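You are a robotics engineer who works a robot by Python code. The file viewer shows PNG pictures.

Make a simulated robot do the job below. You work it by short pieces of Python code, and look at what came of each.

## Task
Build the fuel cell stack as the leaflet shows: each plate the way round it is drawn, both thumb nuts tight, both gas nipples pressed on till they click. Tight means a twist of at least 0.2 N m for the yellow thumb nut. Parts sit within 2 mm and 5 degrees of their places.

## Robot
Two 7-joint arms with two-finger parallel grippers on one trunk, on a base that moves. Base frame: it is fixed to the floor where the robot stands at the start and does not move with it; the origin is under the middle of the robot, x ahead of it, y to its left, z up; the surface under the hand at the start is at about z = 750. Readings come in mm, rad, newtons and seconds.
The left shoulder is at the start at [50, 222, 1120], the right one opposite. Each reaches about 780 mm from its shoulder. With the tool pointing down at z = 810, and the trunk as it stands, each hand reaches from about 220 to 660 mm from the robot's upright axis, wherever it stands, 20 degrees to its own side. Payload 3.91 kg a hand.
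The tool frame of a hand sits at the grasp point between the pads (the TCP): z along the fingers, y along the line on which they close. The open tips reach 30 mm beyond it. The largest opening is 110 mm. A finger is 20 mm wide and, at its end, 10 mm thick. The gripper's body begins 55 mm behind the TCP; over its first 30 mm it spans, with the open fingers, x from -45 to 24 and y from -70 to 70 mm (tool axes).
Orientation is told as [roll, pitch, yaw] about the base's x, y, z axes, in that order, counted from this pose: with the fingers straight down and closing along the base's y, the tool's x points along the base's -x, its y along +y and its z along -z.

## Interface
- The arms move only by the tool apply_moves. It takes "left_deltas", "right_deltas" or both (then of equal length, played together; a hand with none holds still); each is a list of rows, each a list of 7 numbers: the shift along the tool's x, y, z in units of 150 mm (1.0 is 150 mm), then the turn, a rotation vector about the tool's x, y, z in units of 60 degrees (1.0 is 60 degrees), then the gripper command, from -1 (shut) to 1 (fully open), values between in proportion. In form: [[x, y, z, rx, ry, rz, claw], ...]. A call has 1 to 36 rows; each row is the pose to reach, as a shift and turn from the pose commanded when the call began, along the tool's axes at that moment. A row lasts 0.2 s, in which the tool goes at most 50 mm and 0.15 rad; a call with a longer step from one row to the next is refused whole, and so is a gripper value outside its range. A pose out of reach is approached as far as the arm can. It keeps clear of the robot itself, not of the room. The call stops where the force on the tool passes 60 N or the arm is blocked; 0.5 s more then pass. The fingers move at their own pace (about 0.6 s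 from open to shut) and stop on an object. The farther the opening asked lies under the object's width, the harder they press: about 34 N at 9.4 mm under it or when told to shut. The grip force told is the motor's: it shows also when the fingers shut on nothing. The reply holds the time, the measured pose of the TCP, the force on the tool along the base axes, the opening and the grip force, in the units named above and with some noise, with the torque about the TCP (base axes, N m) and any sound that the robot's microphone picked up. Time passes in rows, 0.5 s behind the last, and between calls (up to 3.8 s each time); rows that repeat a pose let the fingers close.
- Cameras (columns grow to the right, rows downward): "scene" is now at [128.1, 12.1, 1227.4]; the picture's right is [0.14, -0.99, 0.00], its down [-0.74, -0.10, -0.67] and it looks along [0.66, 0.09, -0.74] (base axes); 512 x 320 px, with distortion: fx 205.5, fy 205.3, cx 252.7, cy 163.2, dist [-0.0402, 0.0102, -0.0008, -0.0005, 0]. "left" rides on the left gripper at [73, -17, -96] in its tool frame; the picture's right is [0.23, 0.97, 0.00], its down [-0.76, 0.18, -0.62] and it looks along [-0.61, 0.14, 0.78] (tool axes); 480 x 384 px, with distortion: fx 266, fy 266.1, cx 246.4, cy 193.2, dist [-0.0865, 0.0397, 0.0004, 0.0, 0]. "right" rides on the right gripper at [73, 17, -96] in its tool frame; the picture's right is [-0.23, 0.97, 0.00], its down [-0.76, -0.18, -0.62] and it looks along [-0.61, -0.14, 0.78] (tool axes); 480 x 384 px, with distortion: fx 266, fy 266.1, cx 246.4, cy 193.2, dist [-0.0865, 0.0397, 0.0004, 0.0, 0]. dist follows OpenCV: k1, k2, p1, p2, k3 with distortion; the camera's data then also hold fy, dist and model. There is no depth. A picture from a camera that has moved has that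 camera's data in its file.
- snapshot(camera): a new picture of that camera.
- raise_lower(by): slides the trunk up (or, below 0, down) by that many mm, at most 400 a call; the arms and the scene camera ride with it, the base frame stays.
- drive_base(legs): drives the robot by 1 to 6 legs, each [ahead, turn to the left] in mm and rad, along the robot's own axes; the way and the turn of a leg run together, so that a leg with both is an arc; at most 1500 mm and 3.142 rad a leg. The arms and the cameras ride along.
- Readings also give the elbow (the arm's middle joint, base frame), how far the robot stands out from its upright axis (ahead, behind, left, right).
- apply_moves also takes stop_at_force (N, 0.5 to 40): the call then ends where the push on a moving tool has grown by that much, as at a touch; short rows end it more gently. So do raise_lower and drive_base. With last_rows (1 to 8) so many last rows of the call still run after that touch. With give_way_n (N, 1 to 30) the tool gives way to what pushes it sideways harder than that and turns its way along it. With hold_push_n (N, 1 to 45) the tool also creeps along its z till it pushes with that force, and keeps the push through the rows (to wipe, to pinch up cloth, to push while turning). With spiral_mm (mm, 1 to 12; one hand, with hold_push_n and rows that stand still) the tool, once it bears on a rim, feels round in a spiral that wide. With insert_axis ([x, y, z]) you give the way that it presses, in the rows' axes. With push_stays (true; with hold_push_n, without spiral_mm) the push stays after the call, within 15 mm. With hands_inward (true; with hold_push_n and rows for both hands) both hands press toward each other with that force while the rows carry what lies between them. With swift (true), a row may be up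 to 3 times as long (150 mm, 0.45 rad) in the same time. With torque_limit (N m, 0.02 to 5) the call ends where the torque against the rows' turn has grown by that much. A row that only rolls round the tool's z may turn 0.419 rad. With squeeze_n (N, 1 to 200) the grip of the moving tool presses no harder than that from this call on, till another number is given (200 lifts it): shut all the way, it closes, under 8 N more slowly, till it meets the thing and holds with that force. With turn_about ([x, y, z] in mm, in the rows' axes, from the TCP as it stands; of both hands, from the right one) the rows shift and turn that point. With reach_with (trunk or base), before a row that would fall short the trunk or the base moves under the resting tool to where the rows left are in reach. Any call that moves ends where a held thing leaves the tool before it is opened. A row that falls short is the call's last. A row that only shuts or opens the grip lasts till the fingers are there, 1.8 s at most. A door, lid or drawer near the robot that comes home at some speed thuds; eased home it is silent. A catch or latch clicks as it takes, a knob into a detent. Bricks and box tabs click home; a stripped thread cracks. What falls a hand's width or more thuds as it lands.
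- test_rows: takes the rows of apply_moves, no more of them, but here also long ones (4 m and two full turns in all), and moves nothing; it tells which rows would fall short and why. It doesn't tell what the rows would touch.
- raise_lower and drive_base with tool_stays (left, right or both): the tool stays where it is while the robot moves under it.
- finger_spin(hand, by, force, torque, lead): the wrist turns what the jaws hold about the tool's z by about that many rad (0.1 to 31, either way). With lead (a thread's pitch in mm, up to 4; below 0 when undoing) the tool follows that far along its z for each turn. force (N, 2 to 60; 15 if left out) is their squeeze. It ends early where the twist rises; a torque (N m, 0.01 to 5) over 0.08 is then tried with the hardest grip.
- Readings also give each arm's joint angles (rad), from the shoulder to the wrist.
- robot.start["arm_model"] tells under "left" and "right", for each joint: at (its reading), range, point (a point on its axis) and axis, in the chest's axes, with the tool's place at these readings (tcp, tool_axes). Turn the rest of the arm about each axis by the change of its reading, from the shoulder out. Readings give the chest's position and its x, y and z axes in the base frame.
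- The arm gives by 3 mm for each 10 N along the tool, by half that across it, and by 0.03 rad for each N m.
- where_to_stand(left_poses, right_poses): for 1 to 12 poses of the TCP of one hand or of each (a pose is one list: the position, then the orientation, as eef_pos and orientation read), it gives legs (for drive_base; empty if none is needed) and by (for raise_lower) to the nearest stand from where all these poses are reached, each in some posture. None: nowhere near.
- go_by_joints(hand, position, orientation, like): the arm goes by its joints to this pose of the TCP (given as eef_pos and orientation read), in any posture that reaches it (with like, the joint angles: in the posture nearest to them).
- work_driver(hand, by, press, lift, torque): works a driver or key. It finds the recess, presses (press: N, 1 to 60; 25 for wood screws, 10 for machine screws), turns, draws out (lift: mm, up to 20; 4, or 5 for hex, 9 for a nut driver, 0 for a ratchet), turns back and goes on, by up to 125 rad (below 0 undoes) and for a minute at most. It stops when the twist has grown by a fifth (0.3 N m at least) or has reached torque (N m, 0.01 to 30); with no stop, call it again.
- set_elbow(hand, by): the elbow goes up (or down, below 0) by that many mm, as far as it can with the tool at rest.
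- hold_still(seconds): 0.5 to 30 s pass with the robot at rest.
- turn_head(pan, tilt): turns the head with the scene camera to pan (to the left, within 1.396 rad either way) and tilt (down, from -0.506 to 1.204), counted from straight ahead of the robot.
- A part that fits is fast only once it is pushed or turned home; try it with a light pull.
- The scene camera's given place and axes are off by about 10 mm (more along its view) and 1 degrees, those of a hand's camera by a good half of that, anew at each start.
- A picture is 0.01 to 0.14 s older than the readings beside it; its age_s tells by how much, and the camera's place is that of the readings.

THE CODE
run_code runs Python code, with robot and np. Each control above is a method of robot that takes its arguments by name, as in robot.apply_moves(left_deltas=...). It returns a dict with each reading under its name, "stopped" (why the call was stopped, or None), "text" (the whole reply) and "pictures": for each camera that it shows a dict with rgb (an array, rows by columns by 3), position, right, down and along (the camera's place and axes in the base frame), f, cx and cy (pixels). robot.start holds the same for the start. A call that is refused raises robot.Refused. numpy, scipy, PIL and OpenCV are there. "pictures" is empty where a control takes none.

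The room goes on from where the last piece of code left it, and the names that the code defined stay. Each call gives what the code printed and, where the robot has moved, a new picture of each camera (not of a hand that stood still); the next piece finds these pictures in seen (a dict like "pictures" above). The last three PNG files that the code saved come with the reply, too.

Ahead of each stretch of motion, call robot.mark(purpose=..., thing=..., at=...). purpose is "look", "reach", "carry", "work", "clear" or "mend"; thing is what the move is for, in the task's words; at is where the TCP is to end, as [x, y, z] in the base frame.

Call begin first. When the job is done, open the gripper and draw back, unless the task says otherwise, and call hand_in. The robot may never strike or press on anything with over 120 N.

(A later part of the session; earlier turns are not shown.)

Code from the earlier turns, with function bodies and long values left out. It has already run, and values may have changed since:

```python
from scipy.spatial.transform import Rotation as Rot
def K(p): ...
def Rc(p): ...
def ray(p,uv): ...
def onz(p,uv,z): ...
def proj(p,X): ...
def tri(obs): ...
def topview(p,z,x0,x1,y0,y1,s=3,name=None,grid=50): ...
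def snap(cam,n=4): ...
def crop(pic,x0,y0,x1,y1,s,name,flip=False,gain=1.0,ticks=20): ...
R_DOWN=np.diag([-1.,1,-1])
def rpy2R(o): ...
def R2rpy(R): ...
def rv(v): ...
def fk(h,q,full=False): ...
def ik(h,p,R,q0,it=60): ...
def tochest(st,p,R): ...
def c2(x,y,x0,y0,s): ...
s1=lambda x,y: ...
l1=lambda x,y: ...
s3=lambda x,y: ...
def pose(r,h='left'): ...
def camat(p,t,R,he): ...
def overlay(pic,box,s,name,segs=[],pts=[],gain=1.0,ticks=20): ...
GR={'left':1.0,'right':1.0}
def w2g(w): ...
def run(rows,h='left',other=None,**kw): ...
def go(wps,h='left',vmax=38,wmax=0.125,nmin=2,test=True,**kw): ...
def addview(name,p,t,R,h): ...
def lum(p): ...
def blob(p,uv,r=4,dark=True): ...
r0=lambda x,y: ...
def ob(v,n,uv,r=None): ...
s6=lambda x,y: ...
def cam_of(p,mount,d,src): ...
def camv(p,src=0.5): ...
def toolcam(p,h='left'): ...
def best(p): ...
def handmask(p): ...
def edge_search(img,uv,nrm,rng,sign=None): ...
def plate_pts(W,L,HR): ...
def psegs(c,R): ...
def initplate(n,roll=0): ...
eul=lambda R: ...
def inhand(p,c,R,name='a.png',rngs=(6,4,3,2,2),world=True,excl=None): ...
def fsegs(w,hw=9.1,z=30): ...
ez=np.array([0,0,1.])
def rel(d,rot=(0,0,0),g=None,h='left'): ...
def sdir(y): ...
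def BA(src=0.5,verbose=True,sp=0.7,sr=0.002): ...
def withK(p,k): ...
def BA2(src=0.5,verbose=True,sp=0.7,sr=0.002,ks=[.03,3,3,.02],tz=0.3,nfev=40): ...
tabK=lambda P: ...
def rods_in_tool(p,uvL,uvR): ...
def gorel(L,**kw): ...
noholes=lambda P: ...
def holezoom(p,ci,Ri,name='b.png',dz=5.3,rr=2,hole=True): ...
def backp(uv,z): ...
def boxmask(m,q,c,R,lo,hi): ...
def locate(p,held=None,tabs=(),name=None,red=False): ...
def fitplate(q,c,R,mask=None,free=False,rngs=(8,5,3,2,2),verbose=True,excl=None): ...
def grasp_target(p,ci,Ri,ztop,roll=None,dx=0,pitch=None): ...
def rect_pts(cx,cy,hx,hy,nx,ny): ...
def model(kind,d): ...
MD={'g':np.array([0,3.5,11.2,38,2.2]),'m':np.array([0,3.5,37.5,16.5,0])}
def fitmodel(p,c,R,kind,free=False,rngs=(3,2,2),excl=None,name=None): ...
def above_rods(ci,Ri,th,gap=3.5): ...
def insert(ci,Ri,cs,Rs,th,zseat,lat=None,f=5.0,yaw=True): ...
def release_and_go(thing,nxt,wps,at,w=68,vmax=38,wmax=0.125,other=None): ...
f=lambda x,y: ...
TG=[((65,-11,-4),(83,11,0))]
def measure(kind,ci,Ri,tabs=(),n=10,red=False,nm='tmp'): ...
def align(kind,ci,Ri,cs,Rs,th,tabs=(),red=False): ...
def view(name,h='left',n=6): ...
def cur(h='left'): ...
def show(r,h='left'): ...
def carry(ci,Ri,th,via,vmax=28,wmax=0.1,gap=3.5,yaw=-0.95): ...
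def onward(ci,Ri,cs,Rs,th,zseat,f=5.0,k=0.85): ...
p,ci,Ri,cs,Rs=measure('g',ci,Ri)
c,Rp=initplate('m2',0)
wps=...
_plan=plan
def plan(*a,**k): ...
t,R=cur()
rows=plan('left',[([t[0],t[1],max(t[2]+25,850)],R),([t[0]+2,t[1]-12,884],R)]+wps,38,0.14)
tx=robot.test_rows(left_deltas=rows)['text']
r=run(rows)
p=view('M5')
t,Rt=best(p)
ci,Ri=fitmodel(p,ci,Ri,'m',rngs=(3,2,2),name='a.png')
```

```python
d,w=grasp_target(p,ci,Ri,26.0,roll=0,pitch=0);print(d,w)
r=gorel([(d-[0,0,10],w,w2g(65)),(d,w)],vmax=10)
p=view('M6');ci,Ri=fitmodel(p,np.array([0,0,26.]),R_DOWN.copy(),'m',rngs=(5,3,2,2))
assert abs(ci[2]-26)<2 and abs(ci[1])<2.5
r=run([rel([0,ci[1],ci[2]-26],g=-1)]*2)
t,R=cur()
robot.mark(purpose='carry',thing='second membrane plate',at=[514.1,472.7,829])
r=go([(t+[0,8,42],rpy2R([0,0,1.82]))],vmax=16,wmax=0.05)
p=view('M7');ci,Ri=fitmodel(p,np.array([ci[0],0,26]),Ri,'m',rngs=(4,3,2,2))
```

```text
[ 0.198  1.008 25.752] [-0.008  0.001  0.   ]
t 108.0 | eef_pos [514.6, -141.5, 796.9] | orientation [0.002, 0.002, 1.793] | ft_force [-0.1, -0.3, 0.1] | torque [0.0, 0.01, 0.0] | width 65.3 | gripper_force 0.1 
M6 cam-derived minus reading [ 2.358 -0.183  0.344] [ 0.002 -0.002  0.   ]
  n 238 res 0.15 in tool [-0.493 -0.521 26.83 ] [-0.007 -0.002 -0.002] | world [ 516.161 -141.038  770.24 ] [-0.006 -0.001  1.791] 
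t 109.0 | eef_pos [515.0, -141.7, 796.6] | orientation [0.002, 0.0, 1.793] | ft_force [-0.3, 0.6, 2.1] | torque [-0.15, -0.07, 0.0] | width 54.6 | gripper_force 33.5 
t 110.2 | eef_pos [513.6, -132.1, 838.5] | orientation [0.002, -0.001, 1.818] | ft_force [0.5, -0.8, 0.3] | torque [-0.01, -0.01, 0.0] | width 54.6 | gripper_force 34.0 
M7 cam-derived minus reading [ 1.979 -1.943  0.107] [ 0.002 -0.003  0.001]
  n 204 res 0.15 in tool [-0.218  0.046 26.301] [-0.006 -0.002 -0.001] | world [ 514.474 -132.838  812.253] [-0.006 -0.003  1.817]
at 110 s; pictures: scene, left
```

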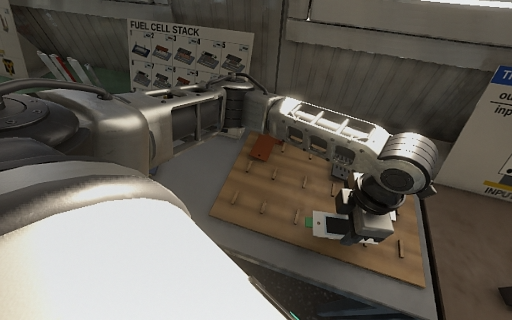

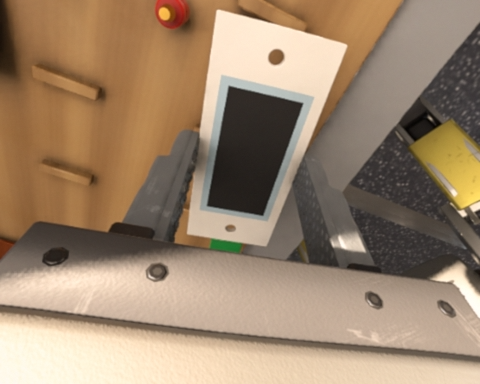

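```python
def measure(kind,ci,Ri,tabs=(),n=10,red=False,nm='tmp'):
    p=view(nm,n=n)
    if kind in MD: ci,Ri=fitmodel(p,ci,Ri,kind,excl=lambda P,k:k==2)
    else: ci,Ri=FIT[kind](p,ci,Ri)
    cs,Rs=locate(p,(ci,Ri),tabs,red=red);return p,ci,Ri,cs,Rs
def align(kind,ci,Ri,cs,Rs,th,tabs=(),red=False):
    p=None
    for i in range(4):
        dn=-Rs[:,2];e=cs-ci;h=e@dn;l=e-h*dn;w=Rot.from_matrix(Rs@Ri.T).as_rotvec();w=dn*(w@dn)
        print('lateral',l,'yaw %.4f gap %.1f'%(w@dn,h-th))
        if np.linalg.norm(l)<0.8 and np.linalg.norm(w)<0.005:return p,ci,Ri,cs,Rs
        d=0.7*l+dn*max(0,h-th-2.5);w=w*0.6
        run([rel(d*.7,w*.7),rel(d,w)])
        p,ci,Ri,cs,Rs=measure(kind,ci,Ri,tabs,red=red)
    raise RuntimeError('not aligned')
def seat(kind,ci,Ri,th,zseat,tabs=(),red=False):
    p,ci,Ri,cs,Rs=measure(kind,ci,Ri,tabs,red=red)
    _,ci,Ri,cs,Rs=align(kind,ci,Ri,cs,Rs,th,tabs,red)
    dn=-Rs[:,2];e=cs-ci
    insert(ci,Ri,cs,Rs,th,zseat,lat=0.7*(e-(e@dn)*dn),yaw=False)
    p,ci,Ri,cs,Rs=measure(kind,ci,Ri,tabs,red=red)
    depth=th+(cs-ci)@Rs[:,2];print('underside below tips %.1f (seat %.1f)'%(depth,835-zseat))
    if 6.5<depth<10.5:
        onward(ci,Ri,cs,Rs,th,zseat)
        p,ci,Ri,cs,Rs=measure(kind,ci,Ri,tabs,red=red)
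        depth=th+(cs-ci)@Rs[:,2];print('underside below tips %.1f (seat %.1f)'%(depth,835-zseat))
    return p,ci,Ri,cs,Rs
r=carry(ci,Ri,4,[([540,-30,840],rpy2R([0,0,-3.75])),([556,90,845],rpy2R([0,0,-2.95])),([552,210,860],rpy2R([0,0,-2.2]))],vmax=30,wmax=0.135,yaw=-1.55)
assert r['stopped'] is None
p,ci,Ri,cs,Rs=seat('m',ci,Ri,4,799.0,TG)
```

```text
28 every row is in reach
t 116.4 | eef_pos [509.9, 472.3, 867.4] | orientation [0.002, 0.002, -1.175] | ft_force [0.6, 0.4, -0.3] | torque [-0.04, -0.01, 0.01] | width 54.6 | gripper_force 34.1 
tmp cam-derived minus reading [-1.174  1.538  1.021] [-0.002  0.002  0.   ]
  n 172 res 0.11 in tool [-0.302  0.067 26.42 ] [-0.005 -0.004 -0.002] | world [509.488 472.854 841.49 ] [-0.005 -0.003 -1.177] 
  stack in tool [-2.567  4.032 33.212] [-0.    -0.001 -0.003] vs readings [-0.334 -0.228  0.303] n 54 res 0.06
  rods minus holes [-2.264  3.965  6.792] rot [-0.005  0.003  0.001]
lateral [-2.254  3.968 -0.001] yaw 0.0013 gap 2.8
t 117.0 | eef_pos [513.6, 472.1, 867.8] | orientation [0.0, 0.002, -1.175] | ft_force [0.0, -0.5, -0.3] | torque [0.0, -0.01, -0.03] | width 54.6 | gripper_force 34.1 
tmp cam-derived minus reading [-1.414  0.98   1.251] [-0.002  0.002 -0.001]
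  n 173 res 0.12 in tool [-0.266  0.061 26.357] [-0.007 -0.003 -0.002] | world [513.001 472.395 842.068] [-0.008 -0.002 -1.177] 
  stack in tool [-0.601  0.687 32.937] [ 0.001 -0.002 -0.002] vs readings [-0.18  -0.516 -0.486] n 55 res 0.06
  rods minus holes [-0.335  0.626  6.58 ] rot [-0.008  0.002 -0.   ]
lateral [-0.324  0.616 -0.001] yaw -0.0003 gap 2.6
lateral [-0.227  0.431 -0.001] gap 2.6 total 38.6 16
t 119.0 | eef_pos [514.2, 472.3, 856.0] | orientation [0.002, 0.002, -1.175] | ft_force [0.2, 0.1, 0.5] | torque [0.03, 0.02, -0.02] | width 54.6 | gripper_force 33.8 | STOP stopped in row 8 (left hand): the force on the tool changed by as much as was asked; the commanded pose now lies on the row's line, as far along as the tool got
  went 12.425415632097838
tmp cam-derived minus reading [2.029 1.75  1.263] [-0.001  0.002 -0.001]
  n 173 res 0.12 in tool [-0.273  0.063 26.363] [-0.007 -0.003 -0.002] | world [515.383 473.007 830.268] [-0.006 -0.001 -1.177] 
  stack in tool [-0.204 -0.67  22.072] [-0.001 -0.002 -0.002] vs readings [-0.151  0.565  0.442] n 52 res 0.03
  rods minus holes [ 0.069 -0.732 -4.29 ] rot [-0.006  0.001  0.   ]
underside below tips 8.3 (seat 36.0)
lateral [ 0.051 -0.627 -0.001] to go 27.7
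t 122.2 | eef_pos [514.9, 470.5, 828.3] | orientation [0.002, 0.002, -1.175] | ft_force [-0.6, 0.4, 0.3] | torque [-0.05, -0.02, 0.03] | width 54.6 | gripper_force 33.6 | STOP stopped in row 13 (left hand): the force on the tool changed by as much as was asked; the commanded pose now lies on the row's line, as far along as the tool got
  went 28.33135826646992
tmp cam-derived minus reading [-0.454  2.688  1.504] [-0.002  0.004 -0.   ]
  n 172 res 0.12 in tool [-0.278  0.062 26.372] [-0.006 -0.004 -0.002] | world [514.814 471.66  802.68 ] [-0.006 -0.001 -1.177] 
  stack in tool [ 0.212 -0.531 -5.644] [ 0.    -0.002 -0.003] vs readings [-0.811 -0.331  0.302] n 46 res 0.06
  rods minus holes [  0.49   -0.593 -32.016] rot [-0.006  0.002  0.001]
underside below tips 36.0 (seat 36.0)
at 122 s; pictures: scene, left
```

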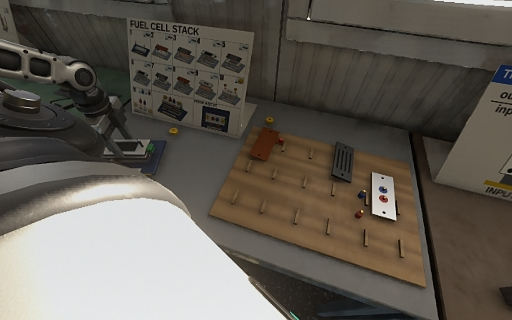

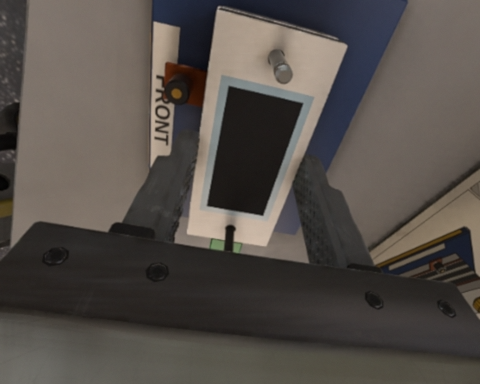

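```python
def release_and_go(thing,nxt,wps,at,w=68,vmax=38,wmax=0.125,zc=884):
    t,R=cur();g=w2g(w);g0=GR['left'];GR['left']=g
    rows=plan('left',[([t[0],t[1],max(t[2]+25,zc-34)],R),([t[0]+2,t[1]-12,zc],R)]+wps,vmax,wmax);GR['left']=g0
    tx=robot.test_rows(left_deltas=rows)['text'];print(len(rows),tx);assert 'every row' in tx
    robot.mark(purpose='clear',thing=thing,at=list(map(float,[t[0],t[1],zc])))
    run([rel([0,0,0],g=g)])
    robot.mark(purpose='reach',thing=nxt,at=list(map(float,at)))
    return run(rows)
c,Rp=initplate('g3',0.18);Rg=Rp@R_DOWN
r=release_and_go('second membrane plate','third graphite plate',[([620,170,880],rpy2R([0.06,0,-0.55])),(c+Rp[:,2]*57,Rg,w2g(64))],c+Rp[:,2]*25)
p=view('G9');t,Rt=best(p)
ci,Ri=inhand(p,c,Rp,rngs=(6,4,3),name=None)
ci,Ri=fitmodel(p,ci,Ri,'g',rngs=(3,2,2),name='a.png')
```

```text
20 every row is in reach
t 122.8 | eef_pos [514.9, 470.5, 828.2] | orientation [0.002, 0.002, -1.175] | ft_force [0.6, 0.1, 0.3] | torque [0.01, 0.01, 0.0] | width 67.6 | gripper_force 0.1 
   left_mean force : [-0.09, -0.08, 0.14]
t 127.3 | eef_pos [734.0, -122.4, 827.1] | orientation [0.182, -0.004, 0.043] | ft_force [-0.2, 0.2, 1.2] | torque [-0.01, -0.01, -0.01] | width 65.0 | gripper_force 0.0 
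G9 cam-derived minus reading [-1.604 -2.252  0.141] [-0.  0.  0.]
  fit n 152 med res 0.22 inl 0.84
  in tool: c [-0.981 -2.86  55.562] rel angles [0.027 0.013 0.005] | world [ 734.077 -116.247  772.011] [0.209 0.008 0.051]
  n 296 res 0.09 in tool [-0.994 -2.751 56.126] [0.026 0.003 0.004] | world [ 734.083 -116.037  771.477] [ 0.208 -0.001  0.048]
at 127 s; pictures: scene, left, a.png
```

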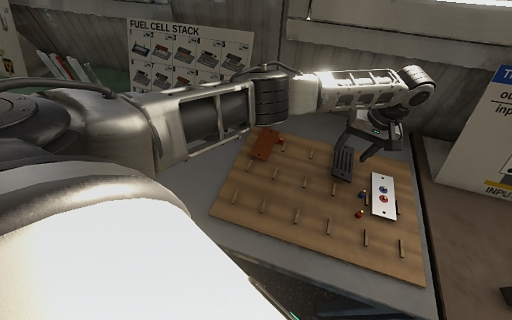

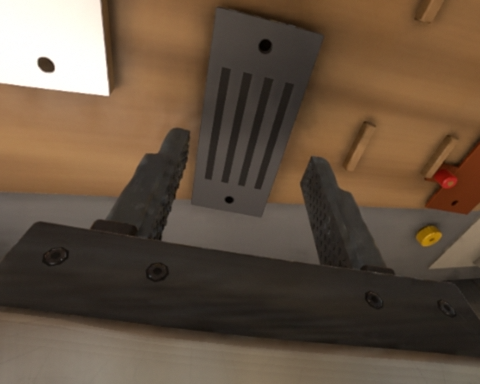

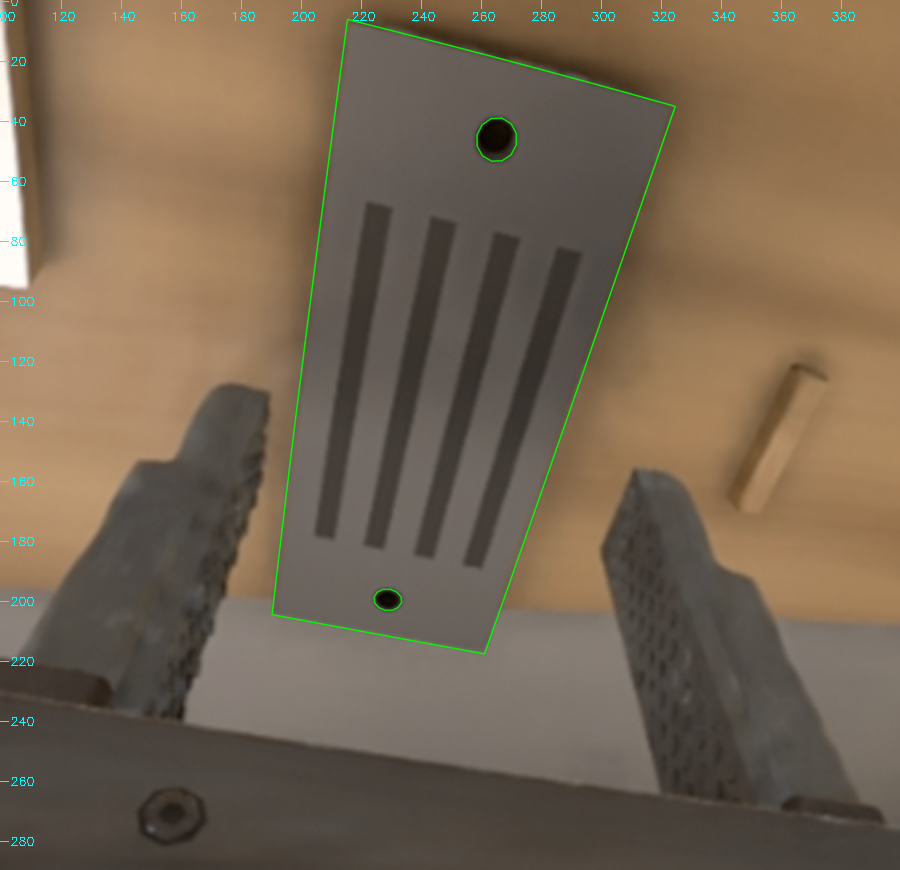

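```python
d,w=grasp_target(p,ci,Ri,24.9,roll=0.2,pitch=0);print(d,w)
r=gorel([(d-[0,0,10],w,w2g(65)),(d,w)],vmax=10)
p=view('G10');ci,Ri=fitmodel(p,np.array([0,0,25.]),R_DOWN.copy(),'g',rngs=(4,3,2,2))
assert abs(ci[2]-25)<1.8 and abs(ci[1])<2
r=run([rel([0,ci[1],ci[2]-24.5],g=-1)]*2)
t,R=cur()
robot.mark(purpose='carry',thing='third graphite plate',at=[514.1,472.7,836])
r=go([(t+[-3,6,30],rpy2R([0.12,0,0.02]))],vmax=14,wmax=0.05)
p=view('G11');ci,Ri=fitmodel(p,np.array([ci[0],0,24.6]),Ri,'g',rngs=(4,3,2,2))
```

```text
[-1.112 -3.203 31.23 ] [-0.018  0.005 -0.004]
t 128.5 | eef_pos [737.0, -123.0, 795.9] | orientation [0.194, 0.001, 0.052] | ft_force [0.0, 0.2, 1.4] | torque [-0.01, 0.0, 0.02] | width 65.0 | gripper_force 0.1 
G10 cam-derived minus reading [-2.057 -1.569  0.313] [-0.002 -0.002 -0.   ]
  n 273 res 0.10 in tool [ 0.909  2.864 25.463] [ 0.014 -0.002 -0.005] | world [ 734.668 -116.148  771.615] [ 0.207 -0.001  0.047] 
Traceback (most recent call last):
  File "code64", line 5, in <module>
    assert abs(ci[2]-25)<1.8 and abs(ci[1])<2
           ^^^^^^^^^^^^^^^^^^^^^^^^^^^^^^^^^^
AssertionError
at 129 s; pictures: scene, left
```

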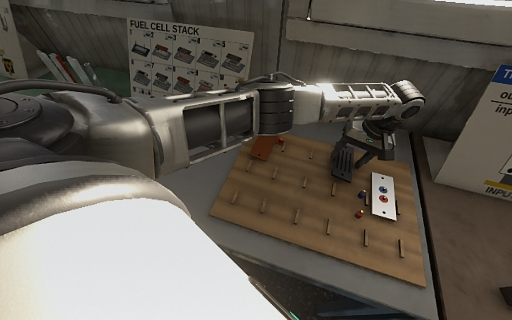

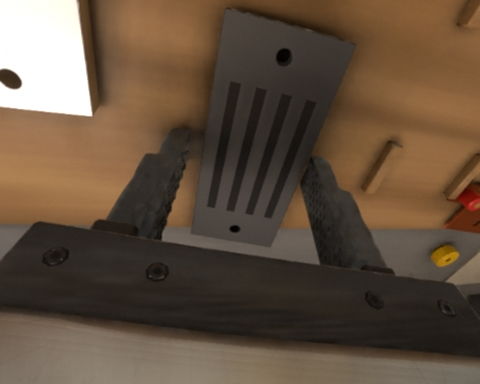

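```python
r=run([rel([0.3,1.8,0.4],g=w2g(62)),rel([0.3,1.8,0.8],g=-1),rel([0.3,1.8,0.8],g=-1)])
t,R=cur()
robot.mark(purpose='carry',thing='third graphite plate',at=[514.1,472.7,836])
r=go([(t+[-3,6,30],rpy2R([0.12,0,0.02]))],vmax=14,wmax=0.05)
p=view('G11');ci,Ri=fitmodel(p,np.array([ci[0],0,24.6]),Ri,'g',rngs=(4,3,2,2))
```

```text
t 129.4 | eef_pos [735.2, -122.2, 795.1] | orientation [0.197, -0.001, 0.053] | ft_force [0.2, -2.1, 3.6] | torque [0.0, 0.08, 0.06] | width 55.4 | gripper_force 34.0 
t 130.6 | eef_pos [733.7, -115.6, 824.8] | orientation [0.125, 0.002, 0.022] | ft_force [-0.6, -0.1, -1.0] | torque [-0.03, 0.0, -0.02] | width 55.4 | gripper_force 33.6 
G11 cam-derived minus reading [-2.117  0.076  0.943] [-0.002  0.001  0.   ]
  n 249 res 0.09 in tool [ 0.673  0.065 25.081] [-0.005 -0.004 -0.002] | world [ 731.836 -112.415  800.392] [ 0.118 -0.001  0.019]
at 131 s; pictures: scene, left
```

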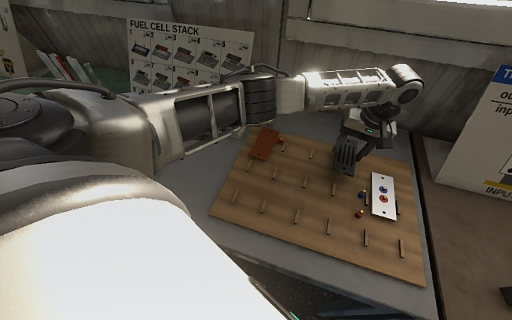

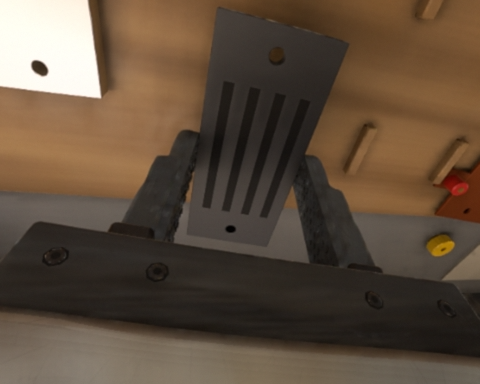

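```python
r=carry(ci,Ri,8,[([625,110,848],rpy2R([0.03,0,-0.48]))],vmax=30)
assert r['stopped'] is None
p,ci,Ri,cs,Rs=seat('g',ci,Ri,8,803.0)
```

```text
23 every row is in reach
t 135.7 | eef_pos [515.7, 473.2, 871.5] | orientation [0.004, 0.009, -1.178] | ft_force [-1.2, 0.0, -1.7] | torque [-0.03, 0.0, -0.01] | width 55.4 | gripper_force 33.4 
tmp cam-derived minus reading [ 1.017  0.419 -0.349] [-0.001  0.004 -0.002]
  n 217 res 0.09 in tool [ 0.667  0.075 25.105] [-0.007 -0.006 -0.003] | world [515.982 474.285 846.228] [-0.005  0.003 -1.182] 
  stack in tool [ 0.622 -2.075 36.132] [-0.002 -0.009  0.   ] vs readings [ 0.804  0.217 -0.188] n 37 res 0.05
  rods minus holes [-0.045 -2.15  11.027] rot [-0.005 -0.003 -0.003]
lateral [ 0.054 -2.129 -0.004] yaw -0.0034 gap 3.0
t 136.2 | eef_pos [514.7, 471.2, 870.7] | orientation [0.002, 0.0, -1.179] | ft_force [-0.4, 0.1, -0.7] | torque [0.05, 0.0, -0.03] | width 55.4 | gripper_force 33.7 
tmp cam-derived minus reading [ 0.666  2.377 -0.198] [-0.     0.001 -0.   ]
  n 217 res 0.08 in tool [ 0.676  0.073 25.075] [-0.007 -0.006 -0.003] | world [514.877 473.059 845.526] [-0.006 -0.006 -1.182] 
  stack in tool [ 0.634 -0.932 35.242] [-0.002 -0.     0.001] vs readings [-0.006 -0.134 -0.358] n 56 res 0.06
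  rods minus holes [-0.042 -1.006 10.167] rot [-0.006  0.006 -0.004]
lateral [-0.04  -0.99  -0.002] yaw -0.0043 gap 2.2
t 136.8 | eef_pos [514.5, 472.2, 869.7] | orientation [0.002, 0.0, -1.178] | ft_force [-0.2, 0.0, -1.2] | torque [-0.02, -0.01, -0.01] | width 55.4 | gripper_force 34.5 
tmp cam-derived minus reading [-0.362  1.276  0.337] [-0.     0.    -0.001]
  n 217 res 0.08 in tool [ 0.678  0.074 25.075] [-0.007 -0.005 -0.003] | world [514.169 473.508 844.793] [-0.005 -0.006 -1.182] 
  stack in tool [-0.567 -0.042 35.157] [-0.002  0.    -0.   ] vs readings [-0.526  0.274  0.289] n 56 res 0.05
  rods minus holes [-1.245 -0.116 10.082] rot [-0.005  0.006 -0.003]
lateral [-1.246 -0.098 -0.   ] yaw -0.0033 gap 2.1
t 137.3 | eef_pos [514.7, 470.6, 871.0] | orientation [0.004, 0.0, -1.178] | ft_force [-0.2, 0.0, -0.2] | torque [-0.02, -0.01, 0.04] | width 55.4 | gripper_force 33.5 
tmp cam-derived minus reading [-0.357  2.397 -0.528] [-0.002  0.002  0.001]
  n 217 res 0.08 in tool [ 0.673  0.076 25.091] [-0.007 -0.006 -0.003] | world [514.398 472.468 845.645] [-0.004 -0.006 -1.181] 
  stack in tool [ 0.432 -0.029 34.836] [-0.003  0.    -0.001] vs readings [-0.574  0.11  -0.899] n 55 res 0.06
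  rods minus holes [-0.242 -0.105  9.745] rot [-0.005  0.006 -0.003]
lateral [-0.245 -0.08  -0.   ] yaw -0.0026 gap 1.7
lateral [-0.171 -0.056 -0.   ] gap 1.7 total 33.7 15
t 139.2 | eef_pos [514.0, 470.3, 857.2] | orientation [0.003, 0.009, -1.169] | ft_force [-0.4, -0.4, -2.0] | torque [-0.05, 0.02, -0.01] | width 55.4 | gripper_force 34.3 | STOP stopped in row 7 (left hand): the force on the tool changed by as much as was asked; the commanded pose now lies on the row's line, as far along as the tool got
  went 13.536187813659012
tmp cam-derived minus reading [-0.564  2.053  1.909] [-0.     0.001 -0.002]
  n 235 res 0.09 in tool [ 0.535  0.08  24.937] [-0.004  0.028 -0.002] | world [513.556 472.084 833.223] [-0.002  0.038 -1.172] 
  stack in tool [ 0.985  0.193 23.442] [-0.003 -0.009 -0.009] vs readings [ 0.078 -0.633  0.276] n 53 res 0.07
  rods minus holes [ 0.449  0.113 -1.495] rot [-0.002 -0.038  0.006]
underside below tips 9.5 (seat 32.0)
lateral [0.37  0.092 0.004] to go 22.5
t 140.9 | eef_pos [514.1, 471.1, 856.0] | orientation [0.003, 0.009, -1.169] | ft_force [0.1, -0.8, -0.6] | torque [-0.03, 0.02, 0.0] | width 55.4 | gripper_force 33.9 | STOP stopped in row 6 (left hand): the force on the tool changed by as much as was asked; the commanded pose now lies on the row's line, as far along as the tool got
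  went 2.154666540335029
tmp cam-derived minus reading [-1.675 -0.27   1.497] [-0.     0.    -0.003]
  n 236 res 0.08 in tool [ 0.46   0.069 24.728] [-0.006  0.064 -0.002] | world [513.124 471.649 832.026] [-0.003  0.073 -1.172] 
  stack in tool [ 0.996  0.131 21.771] [-0.003 -0.009 -0.009] vs readings [-0.078 -1.254  0.007] n 52 res 0.04
  rods minus holes [ 0.536  0.062 -2.958] rot [-0.003 -0.073  0.007]
underside below tips 11.0 (seat 32.0)
at 141 s; pictures: scene, left
```

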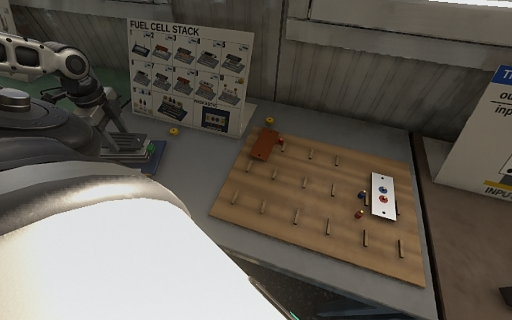

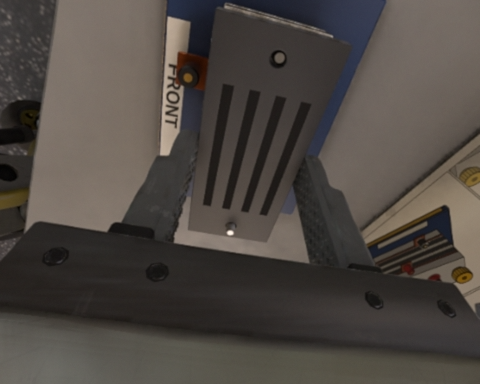

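```python
def relevel(ci,Ri,cs,Rs,th,depth,k=0.8,n=4):
    w=Rot.from_matrix(Rs@Ri.T).as_rotvec();dn=-Rs[:,2]
    m=ci-Ri[:,2]*th/2;m2=cs+dn*(depth-th/2);e=m2-m;h=e@dn;e=h*dn+k*(e-h*dn)
    print('turn',w,'shift',e)
    return run([rel(m+e*f-rv(w*f)@m,w*f) for f in np.linspace(0,1,n+1)[1:]],stop_at_force=8)
r=relevel(ci,Ri,cs,Rs,8,6.5)
p,ci,Ri,cs,Rs=measure('g',ci,Ri);holezoom(p,ci,Ri,dz=(cs-ci)[2])
```

```text
turn [-0.003 -0.073  0.007] shift [ 0.213  0.065 -4.45 ]
t 142.1 | eef_pos [514.6, 473.1, 860.9] | orientation [0.006, -0.072, -1.18] | ft_force [0.2, -0.1, -1.3] | torque [0.0, 0.01, 0.04] | width 55.4 | gripper_force 33.5 
tmp cam-derived minus reading [-2.123  2.632  0.219] [0.    0.002 0.001]
  n 236 res 0.09 in tool [ 0.463  0.07  24.722] [-0.007  0.064 -0.002] | world [514.215 473.286 836.318] [-0.001 -0.007 -1.181] 
  stack in tool [ 0.477 -0.314 26.334] [-0.005  0.071 -0.   ] vs readings [ 0.415 -0.047  0.264] n 56 res 0.08
  rods minus holes [ 0.013 -0.384  1.612] rot [-0.002  0.006 -0.002]
at 142 s; pictures: scene, left, b.png
```

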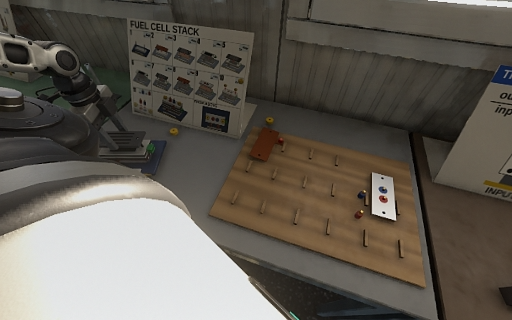

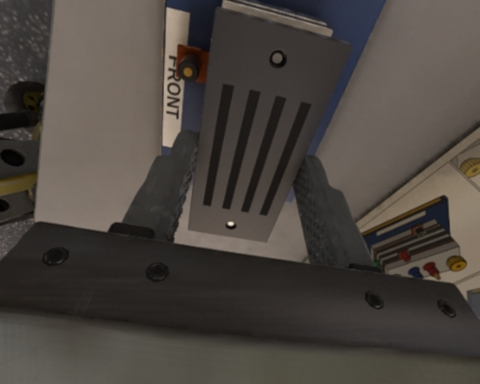

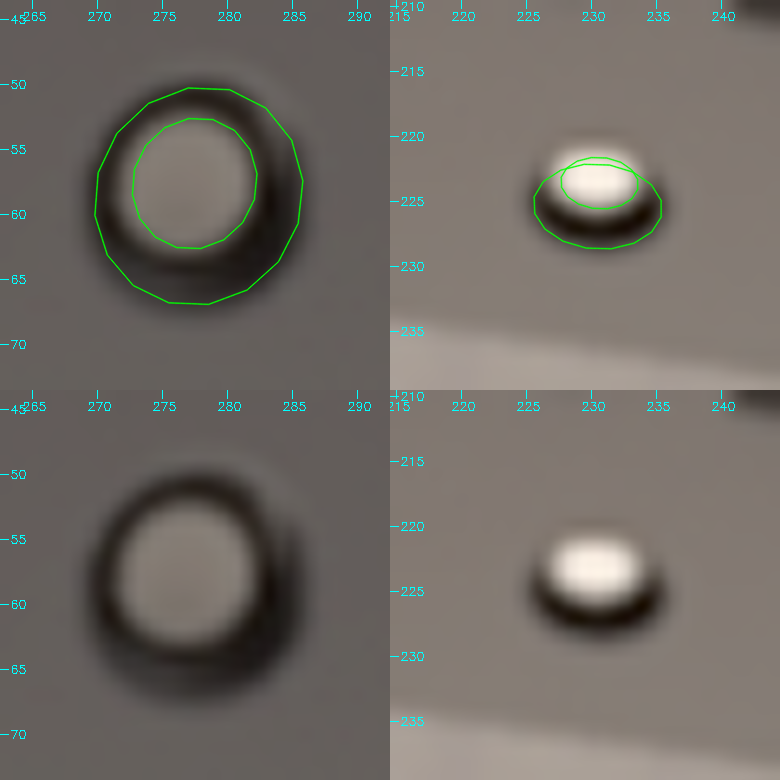

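```python
r=insert(ci,Ri,cs,Rs,8,803.0,lat=[0.05,-0.25,0],yaw=False,f=4)
p,ci,Ri,cs,Rs=measure('g',ci,Ri);print(8+(cs-ci)@Rs[:,2])
```

```text
lateral [ 0.05 -0.25  0.  ] gap -6.4 total 25.6 11
t 144.7 | eef_pos [513.6, 472.3, 835.2] | orientation [0.005, -0.068, -1.177] | ft_force [0.5, -0.1, -0.1] | torque [0.05, 0.04, -0.01] | width 55.4 | gripper_force 33.6 | STOP stopped in row 10 (left hand): the force on the tool changed by as much as was asked; the commanded pose now lies on the row's line, as far along as the tool got
  went 25.809491158372794
tmp cam-derived minus reading [-0.795  1.675  0.85 ] [-0.001  0.002 -0.001]
  n 237 res 0.09 in tool [ 0.418  0.076 24.788] [-0.005  0.064 -0.002] | world [513.85  472.037 810.866] [-0.001 -0.004 -1.179] 
  stack in tool [-1.325  0.265  0.648] [-0.004  0.067 -0.002] vs readings [-0.621 -0.393 -0.029] n 48 res 0.07
  rods minus holes [ -1.742   0.189 -24.14 ] rot [-0.001  0.004  0.   ]
32.20317111582459
at 145 s; pictures: scene, left
```

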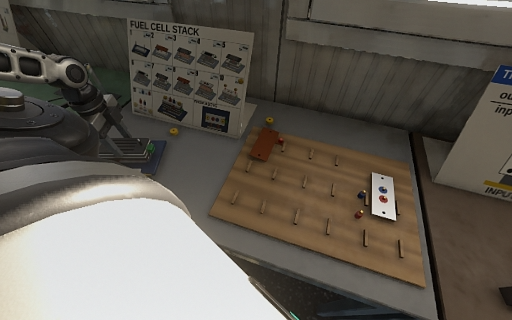

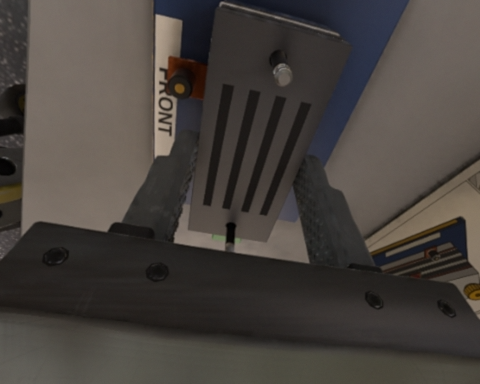

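```python
c,Rp=initplate('cuR',0.114);Rg=Rp@R_DOWN
r=release_and_go('third graphite plate','copper plate with the red terminal',[([610,240,880],rpy2R([0.04,0,-0.55])),(c+Rp@[1.5,0,57],Rg,w2g(64))],c+Rp[:,2]*27)
tabR=lambda P:(P[:,1]<-27)&(P[:,0]<38)&(P[:,0]>12)
p=view('C1')
ci,Ri=inhand(p,c,Rp,rngs=(6,4,3,2,2),excl=tabR)
```

```text
14 every row is in reach
t 145.3 | eef_pos [514.0, 472.5, 835.1] | orientation [0.003, -0.068, -1.179] | ft_force [-0.2, -0.8, -0.2] | torque [-0.02, 0.03, 0.03] | width 68.2 | gripper_force 0.1 
   left_mean force : [0.16, 0.46, -0.33]
t 148.4 | eef_pos [715.5, 112.8, 823.9] | orientation [0.112, -0.007, 0.028] | ft_force [-0.4, -0.4, 0.7] | torque [0.01, 0.01, -0.03] | width 65.2 | gripper_force 0.0 
C1 cam-derived minus reading [-1.107 -1.635  1.874] [-0.001  0.001 -0.   ]
  fit n 144 med res 0.18 inl 0.88
  in tool: c [-0.021 -0.247 59.577] rel angles [-0.001 -0.008 -0.007] | world [715.183 118.369 765.604] [ 0.11  -0.013  0.02 ]
at 148 s; pictures: scene, left, a.png
```

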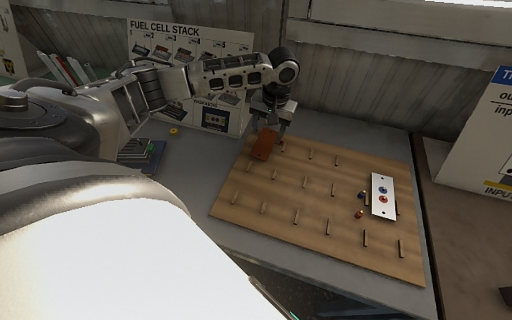

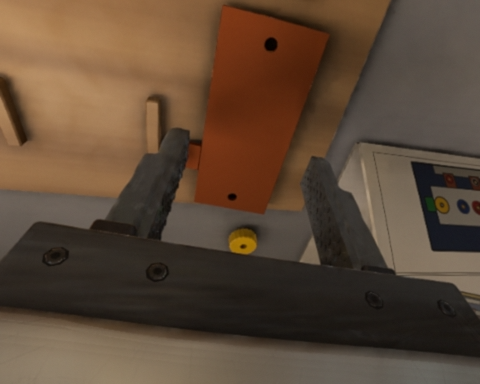

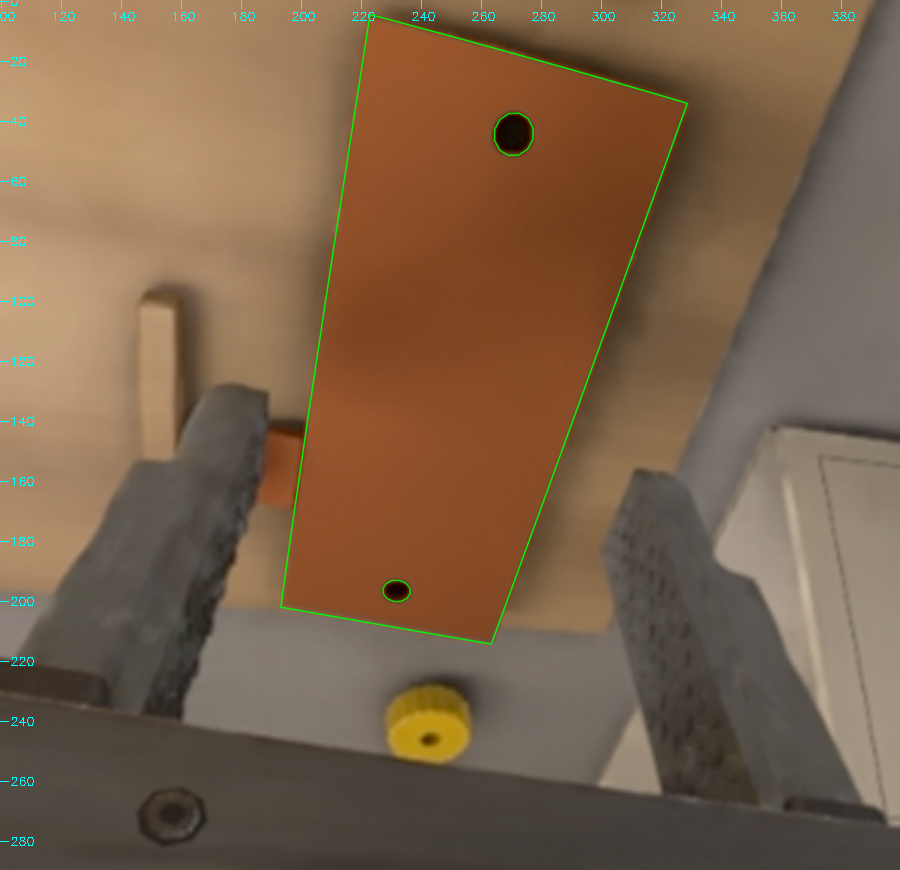

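```python
d,w=grasp_target(p,ci,Ri,27.8,pitch=0,dx=0.5);w[2]*=0.5;print(d,w)
r=gorel([(d-[0,0,10],w,w2g(64)),(d,w)],vmax=10)
p=view('C2');ci,Ri=inhand(p,np.array([0.5,0,27.8]),R_DOWN.copy(),world=False,rngs=(6,4,3,2,2),excl=tabR)
```

```text
[-0.682 -0.213 31.78 ] [0.001 0.006 0.004]
t 149.9 | eef_pos [716.5, 117.1, 793.9] | orientation [0.114, 0.004, 0.023] | ft_force [0.7, 0.3, 0.0] | torque [-0.01, -0.03, -0.05] | width 65.2 | gripper_force 0.0 
C2 cam-derived minus reading [-0.263 -2.215  1.005] [-0.001 -0.001  0.002]
  fit n 144 med res 0.23 inl 0.73
  in tool: c [ 0.606 -0.823 28.531] rel angles [ 0.003 -0.015 -0.002] | world [715.61  118.39  765.964] [ 0.117 -0.011  0.02 ]
at 150 s; pictures: scene, left, a.png
```

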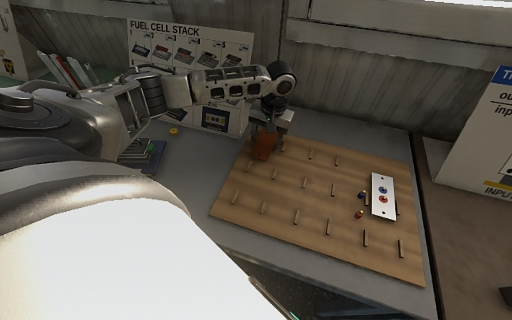

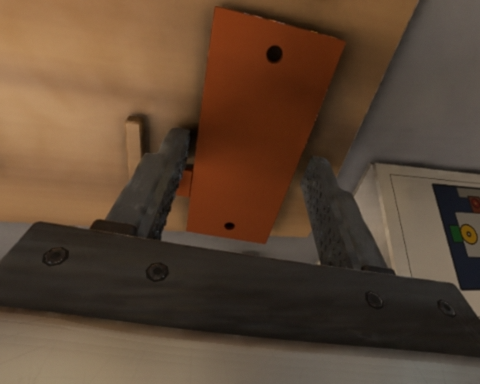

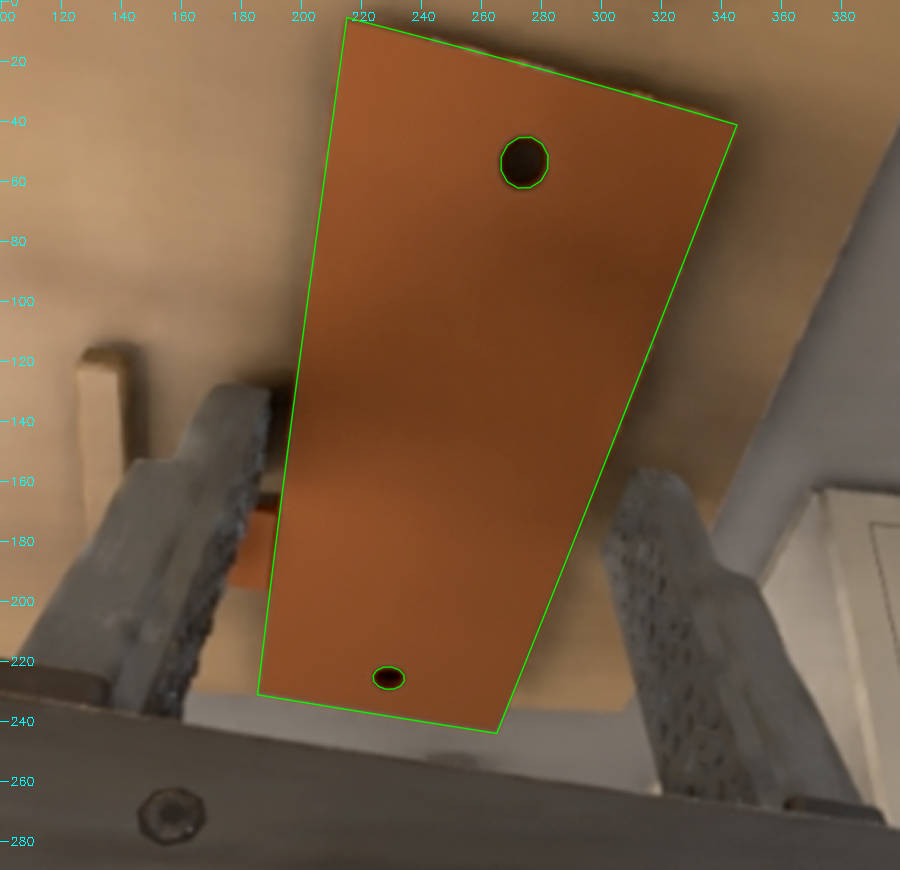

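```python
def srgb(p):
    q=dict(p);q['rgb']=255*(p['rgb']/255.)**(1/2.2);return q
FIT={'cuR':lambda p,c,R:inhand(srgb(p),c,R,world=False,rngs=(3,2,2),excl=lambda P:tabR(P)|noholes(P),name=None)}
r=run([rel([0,-0.6,1.2],g=w2g(62)),rel([0,-0.6,1.2],g=w2g(62)),rel([0,-0.6,1.2],g=-1),rel([0,-0.6,1.2],g=-1)])
p=view('C3');ci,Ri=inhand(srgb(p),np.array([0.5,0,27.5]),Ri,world=False,rngs=(5,3,2,2),excl=tabR,name=None)
assert ci[2]<28.4
t,R=cur()
robot.mark(purpose='carry',thing='copper plate with the red terminal',at=[514.1,472.7,841])
r=go([(t+[-4,3,24],rpy2R([0.06,0,0.0]))],vmax=10,wmax=0.04)
p=view('C4');ci,Ri=inhand(srgb(p),ci,Ri,world=False,rngs=(4,3,2,2),excl=tabR,name=None)
```

```text
t 151.1 | eef_pos [717.0, 115.6, 791.6] | orientation [0.11, 0.001, 0.025] | ft_force [0.3, 0.0, 0.3] | torque [0.03, 0.01, -0.03] | width 55.5 | gripper_force 34.0 
   left_mean force : [0.13, -0.03, 0.13]
C3 cam-derived minus reading [-0.538 -0.503  2.327] [-0.004  0.001  0.001]
  fit n 124 med res 0.11 inl 0.89
  in tool: c [ 1.136  0.087 26.803] rel angles [ 0.002 -0.005  0.   ] | world [715.475 118.29  766.128] [ 0.11  -0.004  0.026]
t 152.3 | eef_pos [714.0, 119.5, 817.1] | orientation [0.066, -0.002, -0.005] | ft_force [-0.4, 0.4, -1.7] | torque [0.0, 0.01, 0.0] | width 55.5 | gripper_force 34.5 
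C4 cam-derived minus reading [-3.093 -1.984  0.865] [-0.     0.001 -0.001]
  fit n 124 med res 0.15 inl 0.81
  in tool: c [ 1.05   0.079 26.961] rel angles [ 0.008 -0.007  0.001] | world [711.451 120.37  790.634] [ 0.074 -0.008 -0.005]
at 152 s; pictures: scene, left
```

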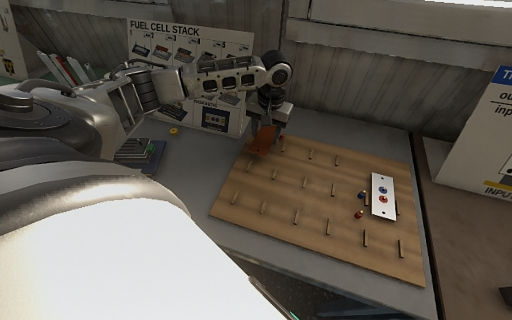

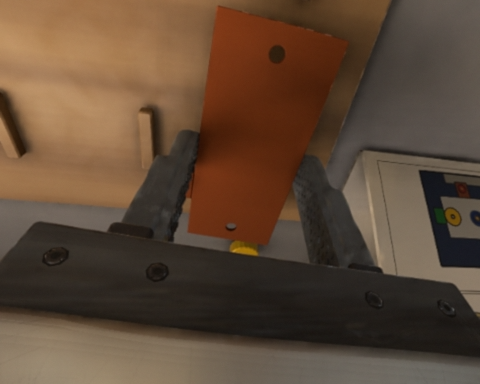

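```python
def seat(kind,ci,Ri,th,zseat,tabs=(),red=False,f=3.8):
    def st():
        p,c1,R1,cs,Rs=measure(kind,ci,Ri,tabs,red=red);depth=th+(cs-c1)@Rs[:,2];print('underside below tips %.1f (seat %.1f)'%(depth,835-zseat));return p,c1,R1,cs,Rs,depth
    lat=lambda:0.7*((cs-ci)-((cs-ci)@Rs[:,2])*Rs[:,2])
    p,ci,Ri,cs,Rs,depth=st()
    _,ci,Ri,cs,Rs=align(kind,ci,Ri,cs,Rs,th,tabs,red)
    insert(ci,Ri,cs,Rs,th,zseat,lat=lat(),yaw=False,f=f)
    p,ci,Ri,cs,Rs,depth=st()
    if 6.5<depth<10.5:
        if Rot.from_matrix(Rs@Ri.T).magnitude()>0.018:
            relevel(ci,Ri,cs,Rs,th,7.0,n=2);p,ci,Ri,cs,Rs,depth=st()
            insert(ci,Ri,cs,Rs,th,zseat,lat=lat(),yaw=False,f=f)
        else: onward(ci,Ri,cs,Rs,th,zseat,f=f)
        p,ci,Ri,cs,Rs,depth=st()
    return p,ci,Ri,cs,Rs
TR=[((14,-53,-3),(36,-28,16))]
r=carry(ci,Ri,3.2,[([625,175,835],rpy2R([0.02,0,-0.42]))],vmax=25,wmax=0.085)
assert r['stopped'] is None
p,ci,Ri,cs,Rs=seat('cuR',ci,Ri,3.2,810.8,TR)
```

```text
20 every row is in reach
t 156.7 | eef_pos [514.5, 470.0, 866.0] | orientation [-0.005, 0.006, -1.174] | ft_force [0.5, 0.5, -2.2] | torque [0.05, 0.0, -0.03] | width 55.5 | gripper_force 33.8 
tmp cam-derived minus reading [-1.056  3.49   1.02 ] [ 0.     0.002 -0.   ]
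  fit n 93 med res 0.07 inl 0.96
  in tool: c [ 1.145  0.094 26.974] rel angles [ 0.002 -0.007 -0.   ] | world [513.404 472.935 839.544] [-0.004 -0.    -1.174]
  stack in tool [ 1.216  0.846 31.547] [ 0.006 -0.006 -0.004] vs readings [0.586 0.174 0.035] n 54 res 0.05
  rods minus holes [0.071 0.751 4.573] rot [-0.004  0.001  0.004]
underside below tips -1.4 (seat 24.2)
lateral [ 0.099  0.724 -0.004] yaw 0.0040 gap 1.4
lateral [ 0.069  0.507 -0.003] gap 1.4 total 25.6 13
t 158.7 | eef_pos [516.4, 471.1, 855.7] | orientation [-0.005, 0.006, -1.174] | ft_force [0.2, -0.2, -1.2] | torque [-0.03, 0.0, 0.02] | width 55.6 | gripper_force 34.1 | STOP stopped in row 8 (left hand): the force on the tool changed by as much as was asked; the commanded pose now lies on the row's line, as far along as the tool got
  went 10.810241507614023
tmp cam-derived minus reading [-1.755  0.591  0.72 ] [-0.001  0.003  0.001]
  fit n 68 med res 0.08 inl 0.93
  in tool: c [ 2.35   0.56  19.945] rel angles [-0.229 -0.069  0.   ] | world [514.958 473.839 836.126] [-0.235 -0.063 -1.173]
  stack in tool [ 1.25  -0.686 20.371] [ 0.007 -0.006 -0.004] vs readings [-0.375 -0.021 -0.705] n 50 res 0.04
  rods minus holes [-1.101 -1.246  0.425] rot [-0.236  0.062 -0.005]
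underside below tips 2.8 (seat 24.2)
at 159 s; pictures: scene, left
```

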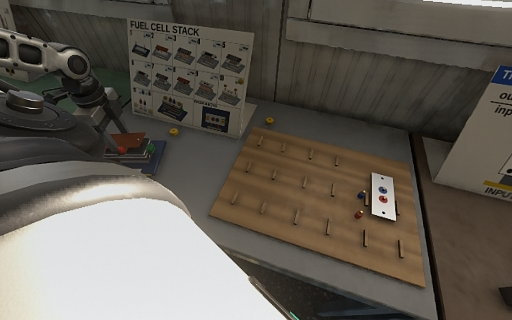

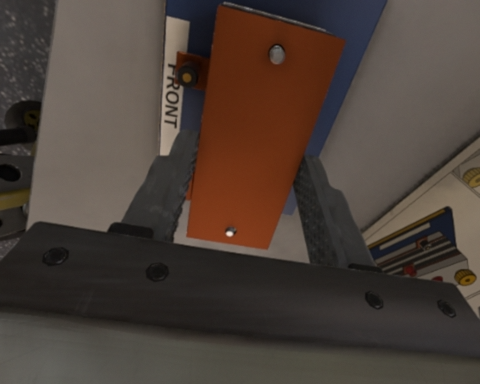

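```python
FIT['cuR']=lambda p,c,R:inhand(srgb(p),c,R,world=False,rngs=(8,6,4,3,2,2),excl=lambda P:tabR(P)|noholes(P),name='a.png')
p,ci,Ri,cs,Rs=measure('cuR',np.array([1.1,0.1,27]),R_DOWN@rv([0,-0.04,0]),TR);holezoom(p,ci,Ri,dz=(cs-ci)[2])
```

```text
tmp cam-derived minus reading [-1.755  0.591  0.72 ] [-0.001  0.003  0.001]
  fit n 42 med res 0.08 inl 0.83
  in tool: c [  5.559  -4.697 -48.179] rel angles [-1.016 -0.068 -0.   ] | world [509.456 474.561 904.302] [-1.023 -0.062 -1.173]
  stack in tool [ 1.624 -0.384 21.041] [ 0.007 -0.006 -0.004] vs readings [-0.     0.281 -0.034] n 29 res 0.05
  rods minus holes [-3.934  4.313 69.22 ] rot [-1.022  0.055 -0.034]
at 159 s; pictures: a.png, b.png
```

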